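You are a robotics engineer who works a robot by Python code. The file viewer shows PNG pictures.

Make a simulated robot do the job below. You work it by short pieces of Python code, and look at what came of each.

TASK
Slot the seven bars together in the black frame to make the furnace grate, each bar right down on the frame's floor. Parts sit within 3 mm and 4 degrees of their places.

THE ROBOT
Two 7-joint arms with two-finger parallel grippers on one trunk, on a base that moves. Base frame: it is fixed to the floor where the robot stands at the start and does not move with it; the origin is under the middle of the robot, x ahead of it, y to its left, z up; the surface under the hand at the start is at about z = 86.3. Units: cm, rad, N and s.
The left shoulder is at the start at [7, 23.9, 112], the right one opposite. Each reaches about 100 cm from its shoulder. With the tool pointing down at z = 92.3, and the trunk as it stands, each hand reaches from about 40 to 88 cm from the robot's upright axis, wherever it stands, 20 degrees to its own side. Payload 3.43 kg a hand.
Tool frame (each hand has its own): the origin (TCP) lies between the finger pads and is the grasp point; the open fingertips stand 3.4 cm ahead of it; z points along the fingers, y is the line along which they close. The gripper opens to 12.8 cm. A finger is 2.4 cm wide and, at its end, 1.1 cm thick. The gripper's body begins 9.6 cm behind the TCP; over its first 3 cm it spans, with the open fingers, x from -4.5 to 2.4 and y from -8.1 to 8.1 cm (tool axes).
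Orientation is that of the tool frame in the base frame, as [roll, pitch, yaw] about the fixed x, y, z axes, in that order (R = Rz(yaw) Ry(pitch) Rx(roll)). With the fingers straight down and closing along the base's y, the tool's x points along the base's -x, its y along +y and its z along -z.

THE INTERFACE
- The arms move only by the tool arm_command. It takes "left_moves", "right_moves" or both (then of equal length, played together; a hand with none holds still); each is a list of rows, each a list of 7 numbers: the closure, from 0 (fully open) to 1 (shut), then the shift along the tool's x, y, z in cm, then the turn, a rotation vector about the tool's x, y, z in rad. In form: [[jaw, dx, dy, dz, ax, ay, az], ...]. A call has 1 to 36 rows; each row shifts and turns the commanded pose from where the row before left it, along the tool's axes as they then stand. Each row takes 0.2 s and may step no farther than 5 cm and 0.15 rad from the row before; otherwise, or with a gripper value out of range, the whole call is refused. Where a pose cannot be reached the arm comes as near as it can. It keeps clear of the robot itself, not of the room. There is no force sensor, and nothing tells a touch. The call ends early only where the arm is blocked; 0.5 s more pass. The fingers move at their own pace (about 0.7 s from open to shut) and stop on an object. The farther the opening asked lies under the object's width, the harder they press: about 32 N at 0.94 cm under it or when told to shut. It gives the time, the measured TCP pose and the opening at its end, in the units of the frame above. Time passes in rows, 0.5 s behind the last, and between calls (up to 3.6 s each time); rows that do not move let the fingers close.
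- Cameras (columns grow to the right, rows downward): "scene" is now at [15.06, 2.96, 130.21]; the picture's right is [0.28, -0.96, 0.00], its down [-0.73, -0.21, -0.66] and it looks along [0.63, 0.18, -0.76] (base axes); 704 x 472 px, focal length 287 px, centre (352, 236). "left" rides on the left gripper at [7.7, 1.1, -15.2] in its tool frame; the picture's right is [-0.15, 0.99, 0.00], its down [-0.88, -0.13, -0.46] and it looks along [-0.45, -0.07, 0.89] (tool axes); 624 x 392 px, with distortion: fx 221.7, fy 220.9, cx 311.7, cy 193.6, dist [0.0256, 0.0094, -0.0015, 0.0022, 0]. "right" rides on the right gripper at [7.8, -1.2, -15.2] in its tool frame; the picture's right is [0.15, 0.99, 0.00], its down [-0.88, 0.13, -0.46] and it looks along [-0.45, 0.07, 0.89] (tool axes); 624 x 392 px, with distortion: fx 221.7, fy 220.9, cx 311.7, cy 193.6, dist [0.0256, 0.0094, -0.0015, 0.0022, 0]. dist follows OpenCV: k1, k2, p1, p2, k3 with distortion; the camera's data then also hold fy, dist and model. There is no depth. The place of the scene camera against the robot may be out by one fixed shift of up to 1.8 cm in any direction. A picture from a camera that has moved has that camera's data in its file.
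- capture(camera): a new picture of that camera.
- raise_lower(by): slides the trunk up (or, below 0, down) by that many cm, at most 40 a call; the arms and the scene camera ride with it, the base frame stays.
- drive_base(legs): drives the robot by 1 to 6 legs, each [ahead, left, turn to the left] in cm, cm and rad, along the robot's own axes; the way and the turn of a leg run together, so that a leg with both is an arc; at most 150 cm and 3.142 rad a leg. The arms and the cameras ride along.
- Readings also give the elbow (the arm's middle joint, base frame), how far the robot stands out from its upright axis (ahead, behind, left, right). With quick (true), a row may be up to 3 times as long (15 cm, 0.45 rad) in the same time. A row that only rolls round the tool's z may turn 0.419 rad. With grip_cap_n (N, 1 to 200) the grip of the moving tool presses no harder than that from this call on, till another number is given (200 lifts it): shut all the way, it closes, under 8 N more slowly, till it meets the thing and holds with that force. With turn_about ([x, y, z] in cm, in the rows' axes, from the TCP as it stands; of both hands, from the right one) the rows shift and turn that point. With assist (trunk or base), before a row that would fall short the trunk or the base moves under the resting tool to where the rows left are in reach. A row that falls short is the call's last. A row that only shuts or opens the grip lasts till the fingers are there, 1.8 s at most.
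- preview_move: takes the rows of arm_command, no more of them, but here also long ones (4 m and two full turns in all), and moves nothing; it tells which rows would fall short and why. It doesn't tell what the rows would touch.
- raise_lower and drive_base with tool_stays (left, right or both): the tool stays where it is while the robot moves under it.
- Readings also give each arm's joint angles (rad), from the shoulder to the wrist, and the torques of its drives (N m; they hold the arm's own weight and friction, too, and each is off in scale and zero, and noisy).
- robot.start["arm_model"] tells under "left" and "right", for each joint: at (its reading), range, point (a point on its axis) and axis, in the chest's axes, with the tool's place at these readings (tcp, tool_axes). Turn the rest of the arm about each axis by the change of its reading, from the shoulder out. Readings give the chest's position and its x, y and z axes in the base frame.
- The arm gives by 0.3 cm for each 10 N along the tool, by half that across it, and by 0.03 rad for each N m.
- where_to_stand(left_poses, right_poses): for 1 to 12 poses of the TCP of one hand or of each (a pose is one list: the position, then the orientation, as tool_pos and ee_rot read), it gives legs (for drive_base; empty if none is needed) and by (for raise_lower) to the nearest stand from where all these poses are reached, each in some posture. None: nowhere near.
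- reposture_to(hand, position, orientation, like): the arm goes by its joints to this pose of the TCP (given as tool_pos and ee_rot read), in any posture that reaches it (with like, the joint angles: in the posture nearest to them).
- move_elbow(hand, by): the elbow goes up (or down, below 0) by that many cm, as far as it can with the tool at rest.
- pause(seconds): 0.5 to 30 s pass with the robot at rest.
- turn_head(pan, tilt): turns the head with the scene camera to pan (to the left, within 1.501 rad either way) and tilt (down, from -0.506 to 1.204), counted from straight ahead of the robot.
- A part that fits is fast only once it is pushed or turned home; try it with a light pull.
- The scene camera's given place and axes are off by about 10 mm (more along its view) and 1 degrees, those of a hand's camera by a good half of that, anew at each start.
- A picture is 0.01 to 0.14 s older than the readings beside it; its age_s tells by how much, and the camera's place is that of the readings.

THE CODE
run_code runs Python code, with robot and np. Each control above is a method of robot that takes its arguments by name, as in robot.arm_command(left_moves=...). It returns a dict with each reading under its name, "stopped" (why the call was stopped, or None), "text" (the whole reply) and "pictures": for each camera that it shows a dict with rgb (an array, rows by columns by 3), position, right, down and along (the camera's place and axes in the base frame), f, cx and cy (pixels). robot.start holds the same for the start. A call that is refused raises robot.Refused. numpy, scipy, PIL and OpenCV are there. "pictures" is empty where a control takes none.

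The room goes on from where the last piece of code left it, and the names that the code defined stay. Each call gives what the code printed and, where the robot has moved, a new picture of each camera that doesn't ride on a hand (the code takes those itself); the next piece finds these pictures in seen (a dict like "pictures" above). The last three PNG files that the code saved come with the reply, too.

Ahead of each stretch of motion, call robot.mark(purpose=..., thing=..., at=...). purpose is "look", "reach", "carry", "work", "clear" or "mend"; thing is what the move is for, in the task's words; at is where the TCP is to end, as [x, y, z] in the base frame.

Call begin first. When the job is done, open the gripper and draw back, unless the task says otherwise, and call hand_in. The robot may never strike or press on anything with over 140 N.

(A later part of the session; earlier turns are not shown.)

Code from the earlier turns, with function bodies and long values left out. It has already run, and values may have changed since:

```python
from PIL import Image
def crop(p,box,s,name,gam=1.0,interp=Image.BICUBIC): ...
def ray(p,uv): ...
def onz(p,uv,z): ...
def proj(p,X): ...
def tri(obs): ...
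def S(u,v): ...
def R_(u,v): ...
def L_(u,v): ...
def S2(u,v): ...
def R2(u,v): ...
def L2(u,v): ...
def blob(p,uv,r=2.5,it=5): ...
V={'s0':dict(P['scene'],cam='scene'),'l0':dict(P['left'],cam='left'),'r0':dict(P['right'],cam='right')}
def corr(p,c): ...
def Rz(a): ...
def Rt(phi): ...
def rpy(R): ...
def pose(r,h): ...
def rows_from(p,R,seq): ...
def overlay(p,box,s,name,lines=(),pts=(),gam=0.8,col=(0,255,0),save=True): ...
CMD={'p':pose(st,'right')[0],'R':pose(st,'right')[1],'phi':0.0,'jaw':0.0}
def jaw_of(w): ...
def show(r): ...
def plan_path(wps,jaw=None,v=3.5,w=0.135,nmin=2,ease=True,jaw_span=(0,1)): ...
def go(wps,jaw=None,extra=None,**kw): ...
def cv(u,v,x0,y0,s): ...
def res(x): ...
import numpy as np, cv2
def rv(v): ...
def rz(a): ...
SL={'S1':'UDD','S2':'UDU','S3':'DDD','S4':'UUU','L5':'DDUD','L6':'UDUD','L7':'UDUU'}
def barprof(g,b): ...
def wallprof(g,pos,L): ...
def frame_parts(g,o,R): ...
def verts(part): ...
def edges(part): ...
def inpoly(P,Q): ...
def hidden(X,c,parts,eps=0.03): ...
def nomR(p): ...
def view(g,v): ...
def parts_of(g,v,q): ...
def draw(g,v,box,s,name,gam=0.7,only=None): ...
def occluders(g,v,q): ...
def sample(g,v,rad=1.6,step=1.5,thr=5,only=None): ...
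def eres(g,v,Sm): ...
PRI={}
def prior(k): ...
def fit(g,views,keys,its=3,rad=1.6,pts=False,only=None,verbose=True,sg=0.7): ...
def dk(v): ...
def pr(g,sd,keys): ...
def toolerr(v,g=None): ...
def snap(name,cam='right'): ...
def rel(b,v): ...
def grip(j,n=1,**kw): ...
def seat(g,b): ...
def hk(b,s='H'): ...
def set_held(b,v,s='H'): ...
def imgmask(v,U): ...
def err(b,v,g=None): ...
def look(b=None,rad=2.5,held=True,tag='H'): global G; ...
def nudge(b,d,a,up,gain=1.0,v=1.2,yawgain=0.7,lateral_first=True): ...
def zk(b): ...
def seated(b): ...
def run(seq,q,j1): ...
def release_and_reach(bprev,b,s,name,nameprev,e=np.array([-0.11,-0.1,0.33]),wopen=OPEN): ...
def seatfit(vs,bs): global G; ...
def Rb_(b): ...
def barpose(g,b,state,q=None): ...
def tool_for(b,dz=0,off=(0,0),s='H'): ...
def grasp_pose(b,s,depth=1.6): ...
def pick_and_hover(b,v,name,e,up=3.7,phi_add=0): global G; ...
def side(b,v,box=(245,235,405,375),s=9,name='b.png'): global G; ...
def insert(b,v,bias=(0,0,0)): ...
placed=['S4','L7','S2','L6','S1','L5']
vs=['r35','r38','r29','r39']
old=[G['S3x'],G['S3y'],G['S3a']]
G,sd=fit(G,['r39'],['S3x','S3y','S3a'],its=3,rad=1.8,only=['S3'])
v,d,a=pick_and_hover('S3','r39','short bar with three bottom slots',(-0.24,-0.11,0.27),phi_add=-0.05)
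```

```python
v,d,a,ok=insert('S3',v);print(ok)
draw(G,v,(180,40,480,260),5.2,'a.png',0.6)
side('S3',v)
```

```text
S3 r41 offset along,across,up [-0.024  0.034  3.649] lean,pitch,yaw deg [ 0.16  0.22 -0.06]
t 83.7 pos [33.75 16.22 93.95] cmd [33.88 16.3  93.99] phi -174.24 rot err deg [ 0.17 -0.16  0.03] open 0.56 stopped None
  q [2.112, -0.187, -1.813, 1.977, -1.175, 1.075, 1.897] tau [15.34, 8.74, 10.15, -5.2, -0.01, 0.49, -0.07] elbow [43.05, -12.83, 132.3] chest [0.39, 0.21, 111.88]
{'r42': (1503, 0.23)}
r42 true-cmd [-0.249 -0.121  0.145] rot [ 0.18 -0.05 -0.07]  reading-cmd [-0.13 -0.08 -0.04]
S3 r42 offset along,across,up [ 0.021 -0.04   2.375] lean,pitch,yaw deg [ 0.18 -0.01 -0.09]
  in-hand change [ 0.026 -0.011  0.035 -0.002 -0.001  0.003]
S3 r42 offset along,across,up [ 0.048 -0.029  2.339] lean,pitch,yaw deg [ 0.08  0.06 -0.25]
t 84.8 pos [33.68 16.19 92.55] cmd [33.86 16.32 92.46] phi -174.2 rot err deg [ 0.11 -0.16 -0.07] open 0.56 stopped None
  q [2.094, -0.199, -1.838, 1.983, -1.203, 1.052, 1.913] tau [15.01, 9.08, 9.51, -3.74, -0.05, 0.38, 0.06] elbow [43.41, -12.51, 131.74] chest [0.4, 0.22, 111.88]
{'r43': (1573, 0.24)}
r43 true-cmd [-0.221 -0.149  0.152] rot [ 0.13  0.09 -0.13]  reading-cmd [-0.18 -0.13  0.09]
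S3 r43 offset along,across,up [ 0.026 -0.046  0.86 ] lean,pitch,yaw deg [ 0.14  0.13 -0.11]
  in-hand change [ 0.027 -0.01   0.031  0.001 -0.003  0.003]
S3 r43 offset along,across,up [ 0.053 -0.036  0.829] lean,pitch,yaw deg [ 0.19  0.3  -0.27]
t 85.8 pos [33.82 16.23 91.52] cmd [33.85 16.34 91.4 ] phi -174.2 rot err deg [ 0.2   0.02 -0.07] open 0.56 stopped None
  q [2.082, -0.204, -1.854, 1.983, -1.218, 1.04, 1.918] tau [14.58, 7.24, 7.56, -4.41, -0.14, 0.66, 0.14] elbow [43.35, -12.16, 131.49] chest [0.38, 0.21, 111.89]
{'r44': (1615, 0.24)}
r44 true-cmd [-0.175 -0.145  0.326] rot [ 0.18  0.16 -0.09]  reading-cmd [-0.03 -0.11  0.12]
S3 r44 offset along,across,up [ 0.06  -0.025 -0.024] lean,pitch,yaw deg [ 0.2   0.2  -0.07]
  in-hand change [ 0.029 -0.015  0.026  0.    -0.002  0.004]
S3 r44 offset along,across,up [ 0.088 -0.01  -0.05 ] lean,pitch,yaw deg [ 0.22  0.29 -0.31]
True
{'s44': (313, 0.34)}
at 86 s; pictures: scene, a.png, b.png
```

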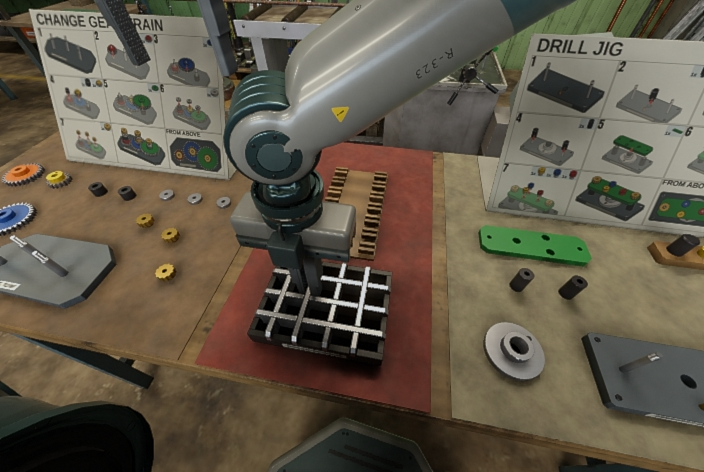

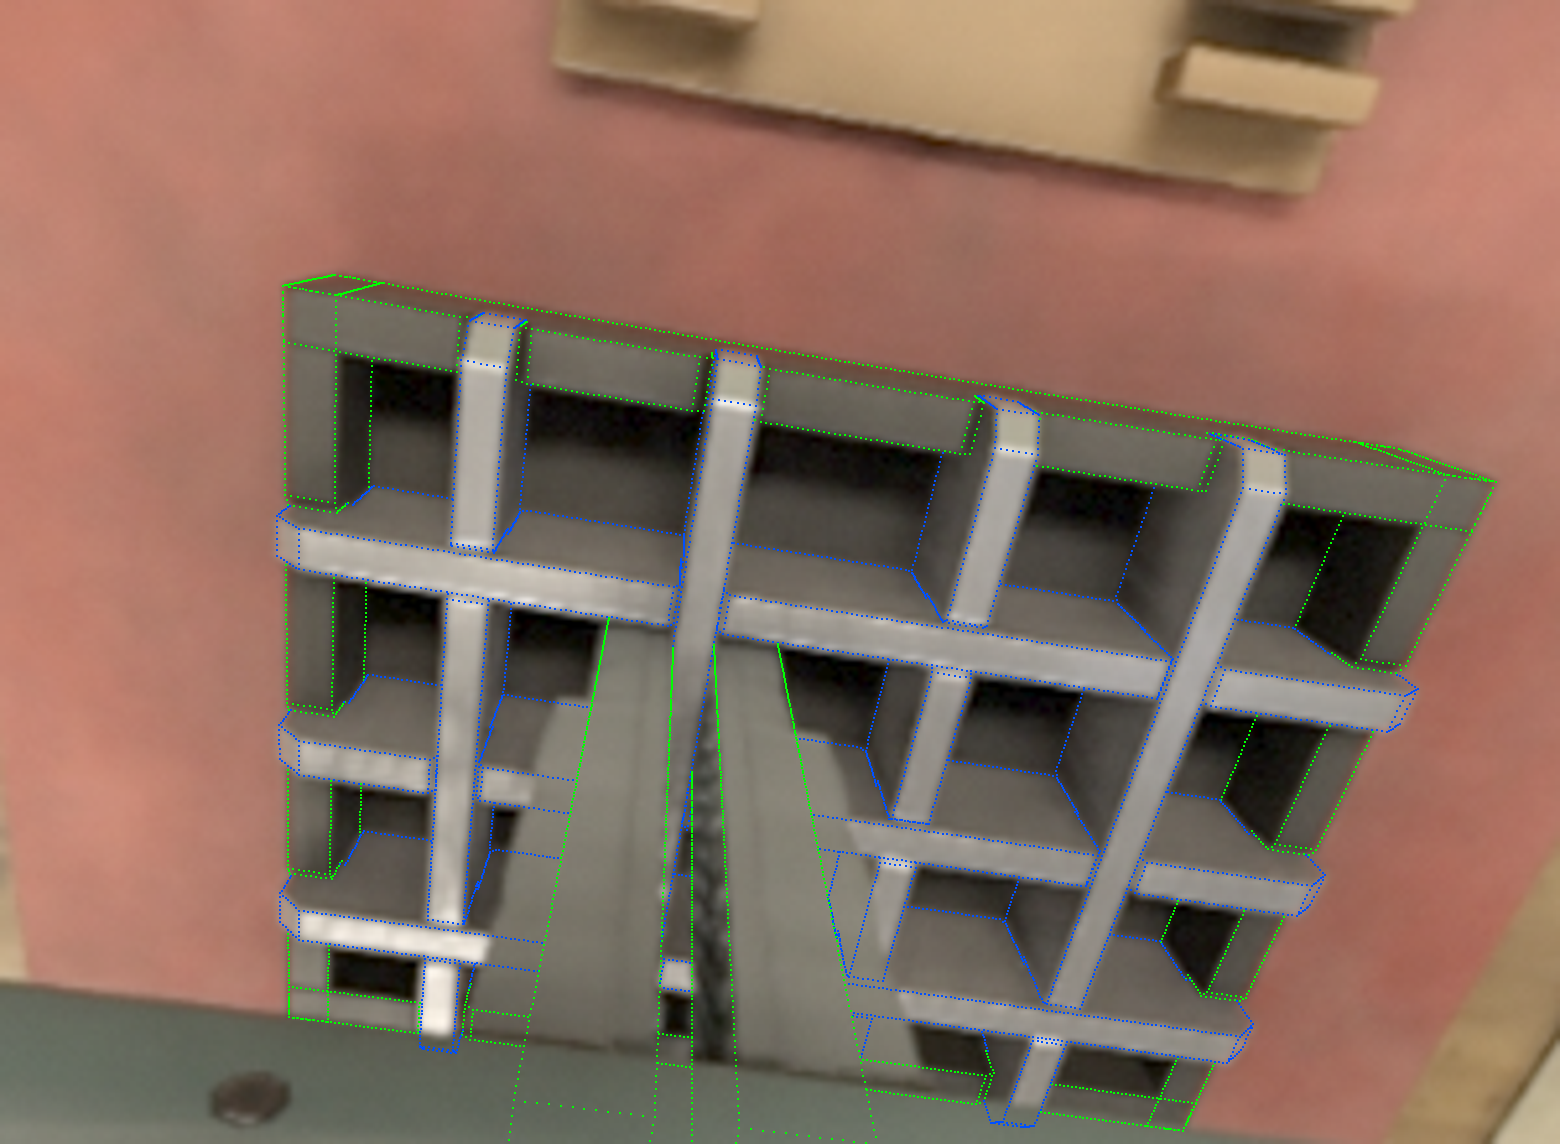

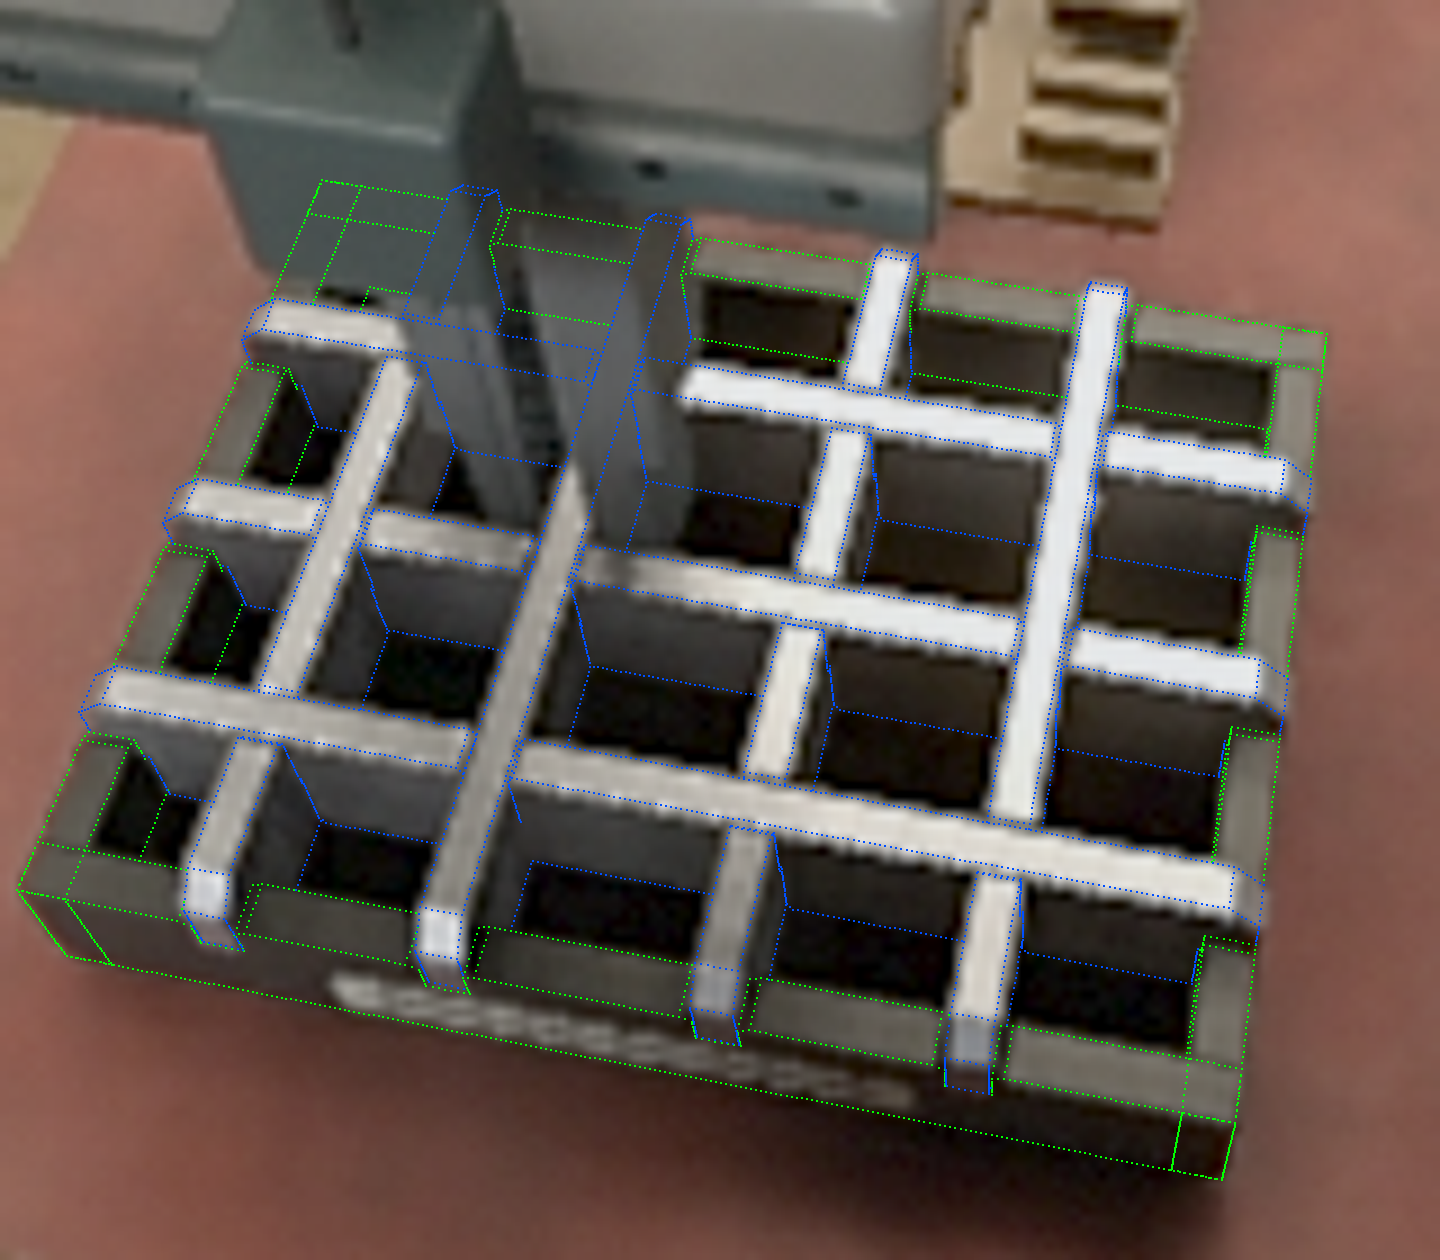

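```python
c=CMD['p'].copy();f0=CMD['phi']
robot.mark(purpose='clear',thing='furnace grate',at=[41.0,7.0,106.0])
grip(jaw_of(2.1));seated('S3')
w=[(c[0]+0.06,c[1],c[2]+1.4,f0),(c[0]+0.1,c[1],c[2]+3.2,f0),(c[0]+1.5,c[1]-1.8,c[2]+7.5,f0),(41,7,106,f0)]
seq,q,j1=plan_path(w,jaw=0.0,v=3.0,jaw_span=(0.35,0.85))
pv=robot.preview_move(right_moves=rows_from(CMD['p'],CMD['R'],seq))['text'];print(len(seq),pv)
assert 'every row' in pv
run(seq,q,j1)
v=look();snap('sE','scene');snap('lE','left')
allb=list(SL)
for b in allb:
    for i,k in enumerate(zk(b)): PRI[k]=(0,[0.3,0.3,0.5,0.06,0.06,0.06][i])
vs=[v,'sE','lE']
G,sd=fit(G,vs,sum([dk(x) for x in vs],[]),its=3,rad=2.2,only=['w','floor']+allb)
G,sd=fit(G,vs,sum([zk(b) for b in allb],[])+sum([dk(x) for x in vs],[]),its=3,rad=1.8,only=['w','floor']+allb)
for b in allb: print(b,'mm',(10*np.array([G[k] for k in zk(b)[:3]])).round(1),'deg',np.degrees([G[k] for k in zk(b)[3:]]).round(1))
print('scene shift',[round(G[k],3) for k in dk('sE')])
crop(V['sE'],(235,235,405,375),8,'a.png',0.7)
crop(V[v],(60,40,420,260),4,'b.png',0.7)
A=cv2.absdiff(V['sE']['rgb'],V['s0']['rgb'])
Image.fromarray(np.r_[V['s0']['rgb'],V['sE']['rgb']]).resize((1056,1416)).save('c.png')
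```

```text
t 86.4 pos [33.84 16.18 91.49] cmd [33.85 16.34 91.4 ] phi -174.2 rot err deg [ 0.19  0.13 -0.07] open 2.08 stopped None
  q [2.079, -0.204, -1.857, 1.981, -1.22, 1.04, 1.918] tau [15.77, 8.17, 9.56, -3.99, -0.19, 0.43, 0.0] elbow [43.32, -12.07, 131.12] chest [0.41, 0.21, 111.87]
9 every row is in reach
t 88.7 pos [ 40.82   6.97 105.99] cmd [ 41.   7. 106.] phi -174.2 rot err deg [ 0.05 -0.11 -0.01] open 12.78 stopped None
  q [2.189, 0.133, -1.703, 1.957, -1.011, 1.321, 1.609] tau [16.67, 3.46, 9.93, -5.53, 0.01, 0.55, 0.03] elbow [42.16, -26.25, 136.37] chest [0.48, 0.23, 111.95]
{'r45': (973, 0.23)}
r45 true-cmd [-0.258 -0.167  0.168] rot [0.05 0.09 0.01]  reading-cmd [-0.18 -0.03 -0.01]
{'r45': (973, 0.23), 'sE': (1392, 0.3), 'lE': (1285, 0.19)}
{'r45': (1000, 0.22), 'sE': (1395, 0.27), 'lE': (1291, 0.17)}
S1 mm [-0.1  0.2 -0.1] deg [ 0.5 -0.2  0.1]
S2 mm [ 0.3  0.1 -0.3] deg [ 0.1 -0.1 -0.2]
S3 mm [ 0.9 -0.2 -0.3] deg [ 0.3 -0.1  0. ]
S4 mm [ 0.2  0.  -0.2] deg [-0.7 -0.1 -0.1]
L5 mm [-0.3  0.2 -0. ] deg [-0.   0.1 -0.1]
L6 mm [-0.5  0.1  0.1] deg [-0.1  0.2  0.1]
L7 mm [0.  0.1 0.1] deg [-0.1  0.2 -0.1]
scene shift [np.float64(-0.018), np.float64(0.004), np.float64(0.018), np.float64(-0.001), np.float64(0.0), np.float64(-0.0)]
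at 89 s; pictures: scene, a.png, b.png, c.png
```

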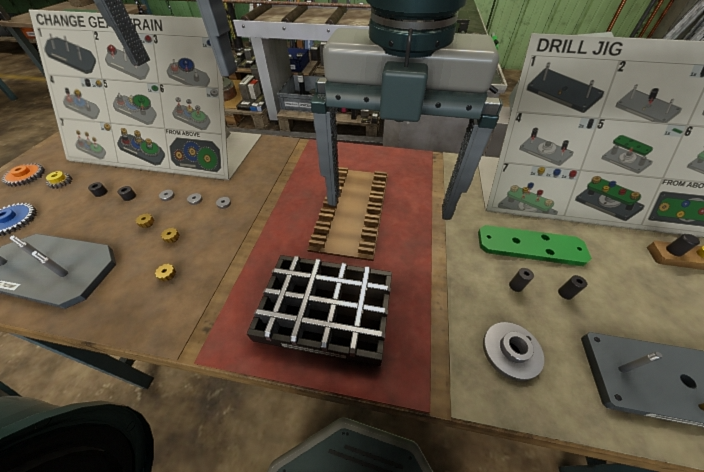

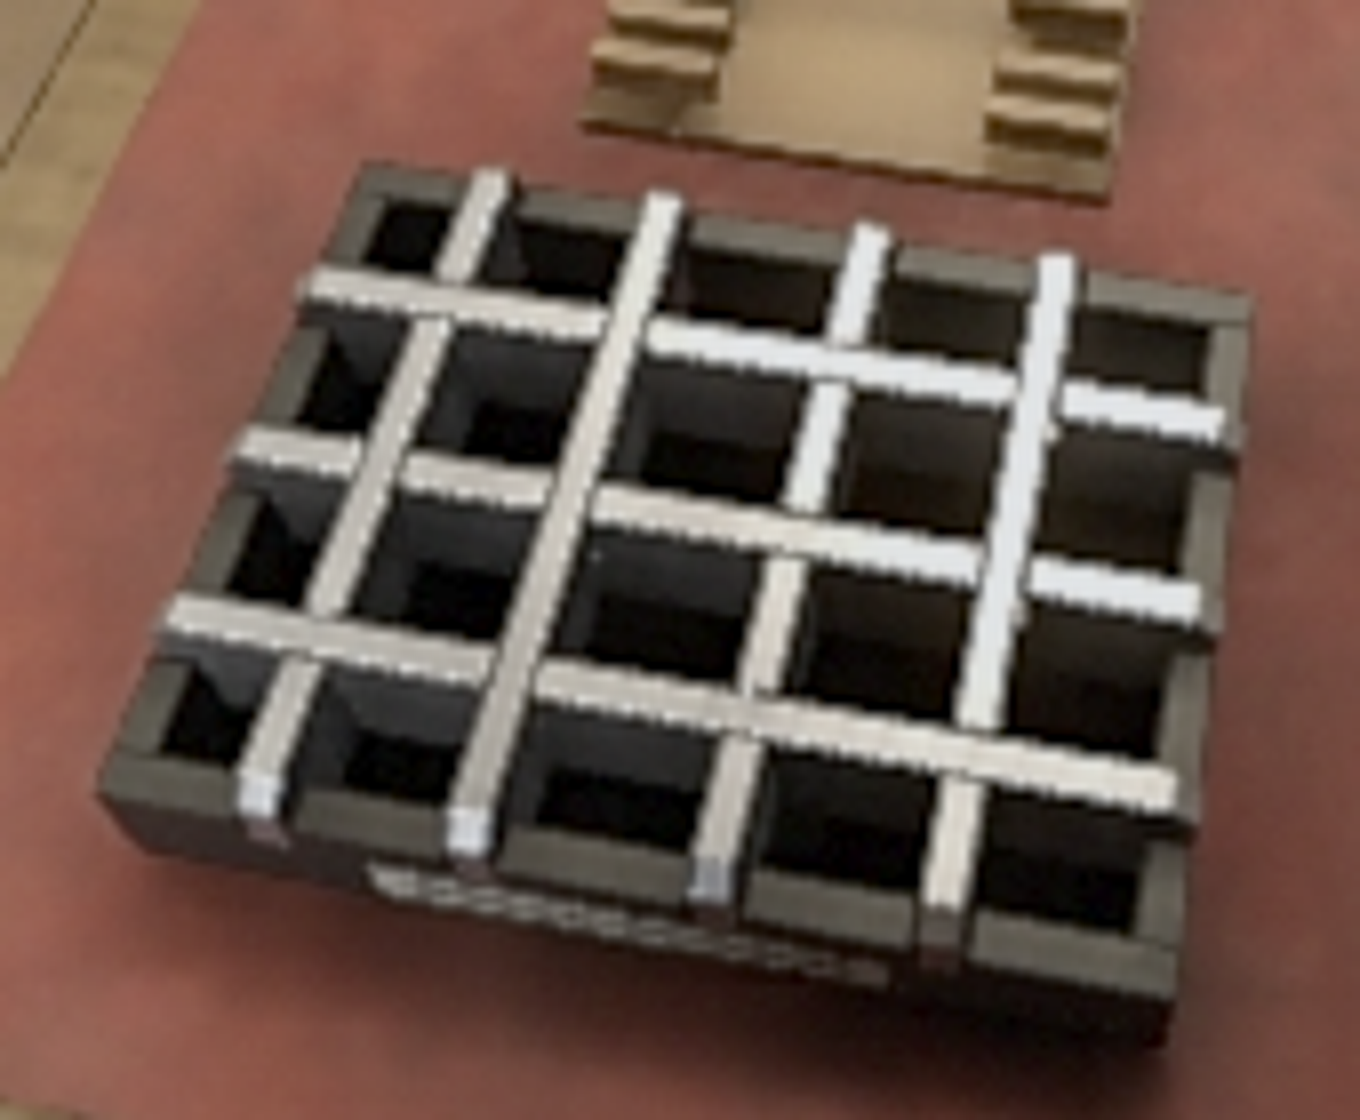

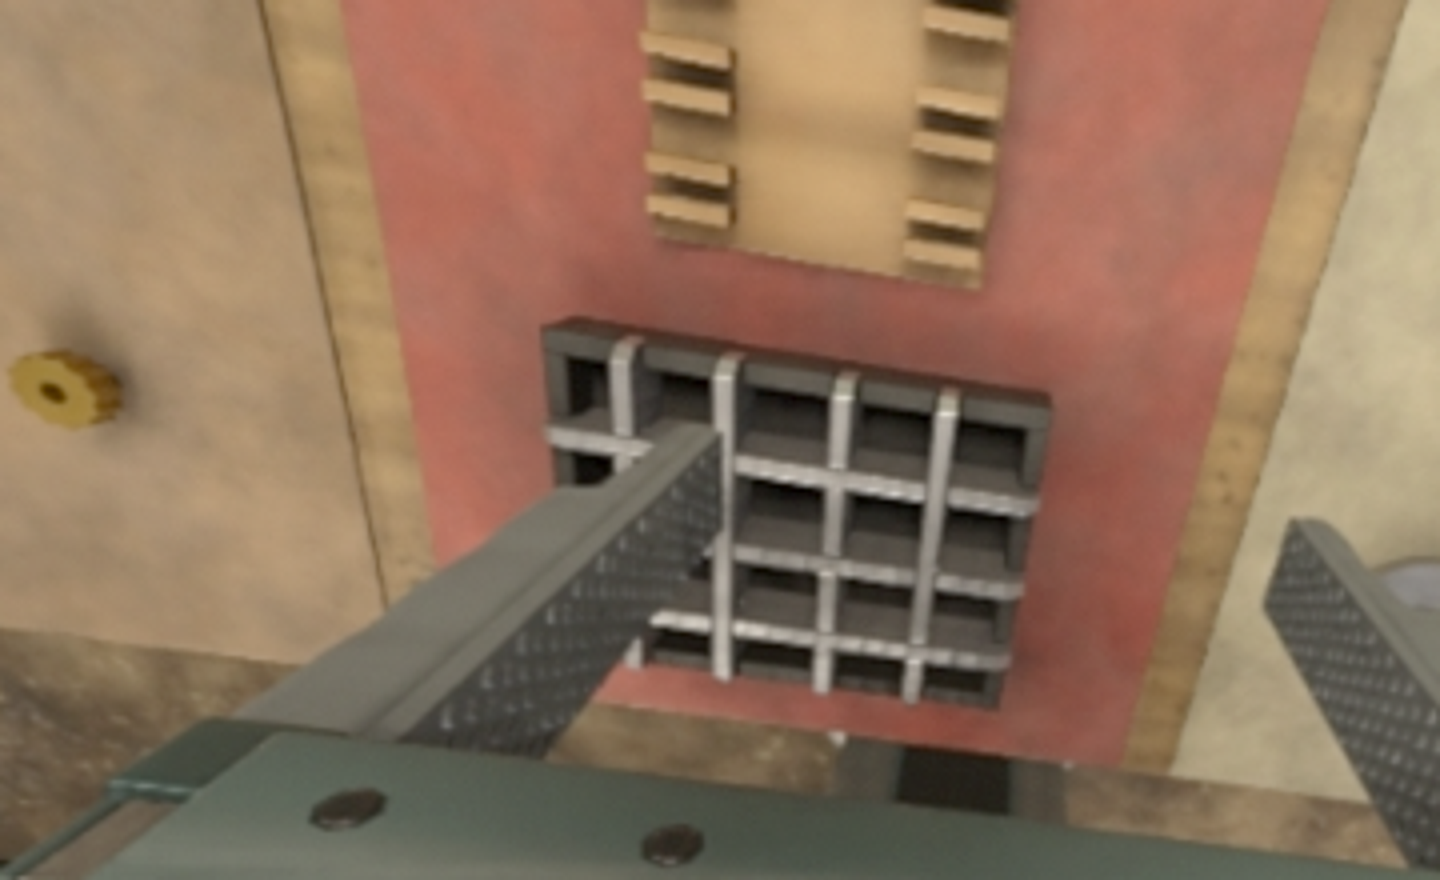

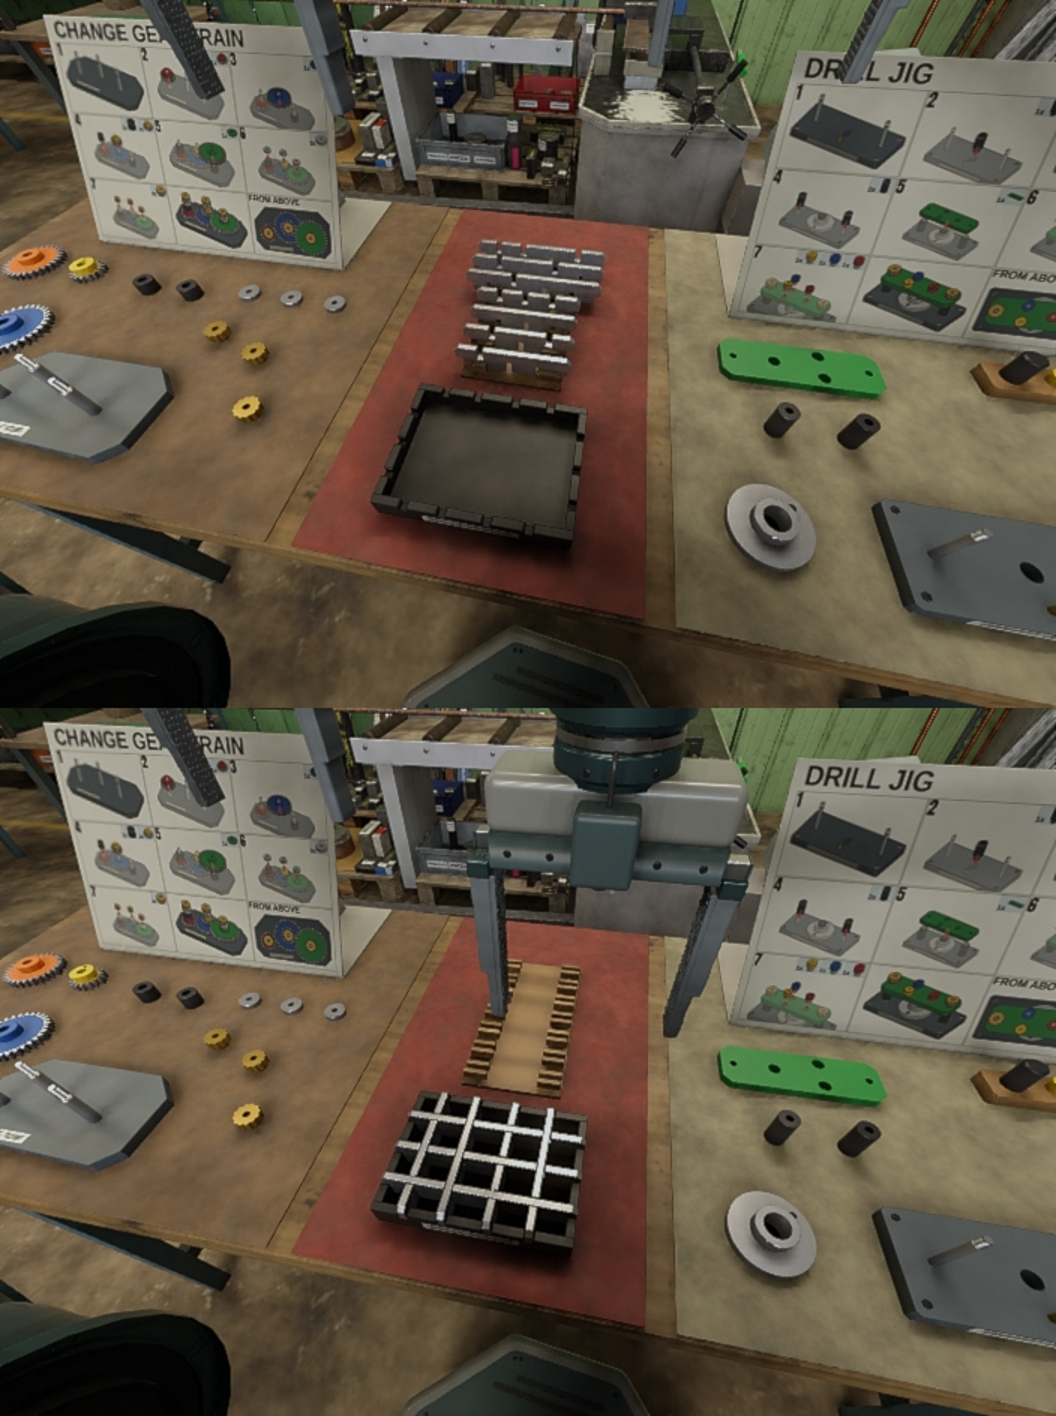

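Request:
hand_in()

```text
Handed in.
```

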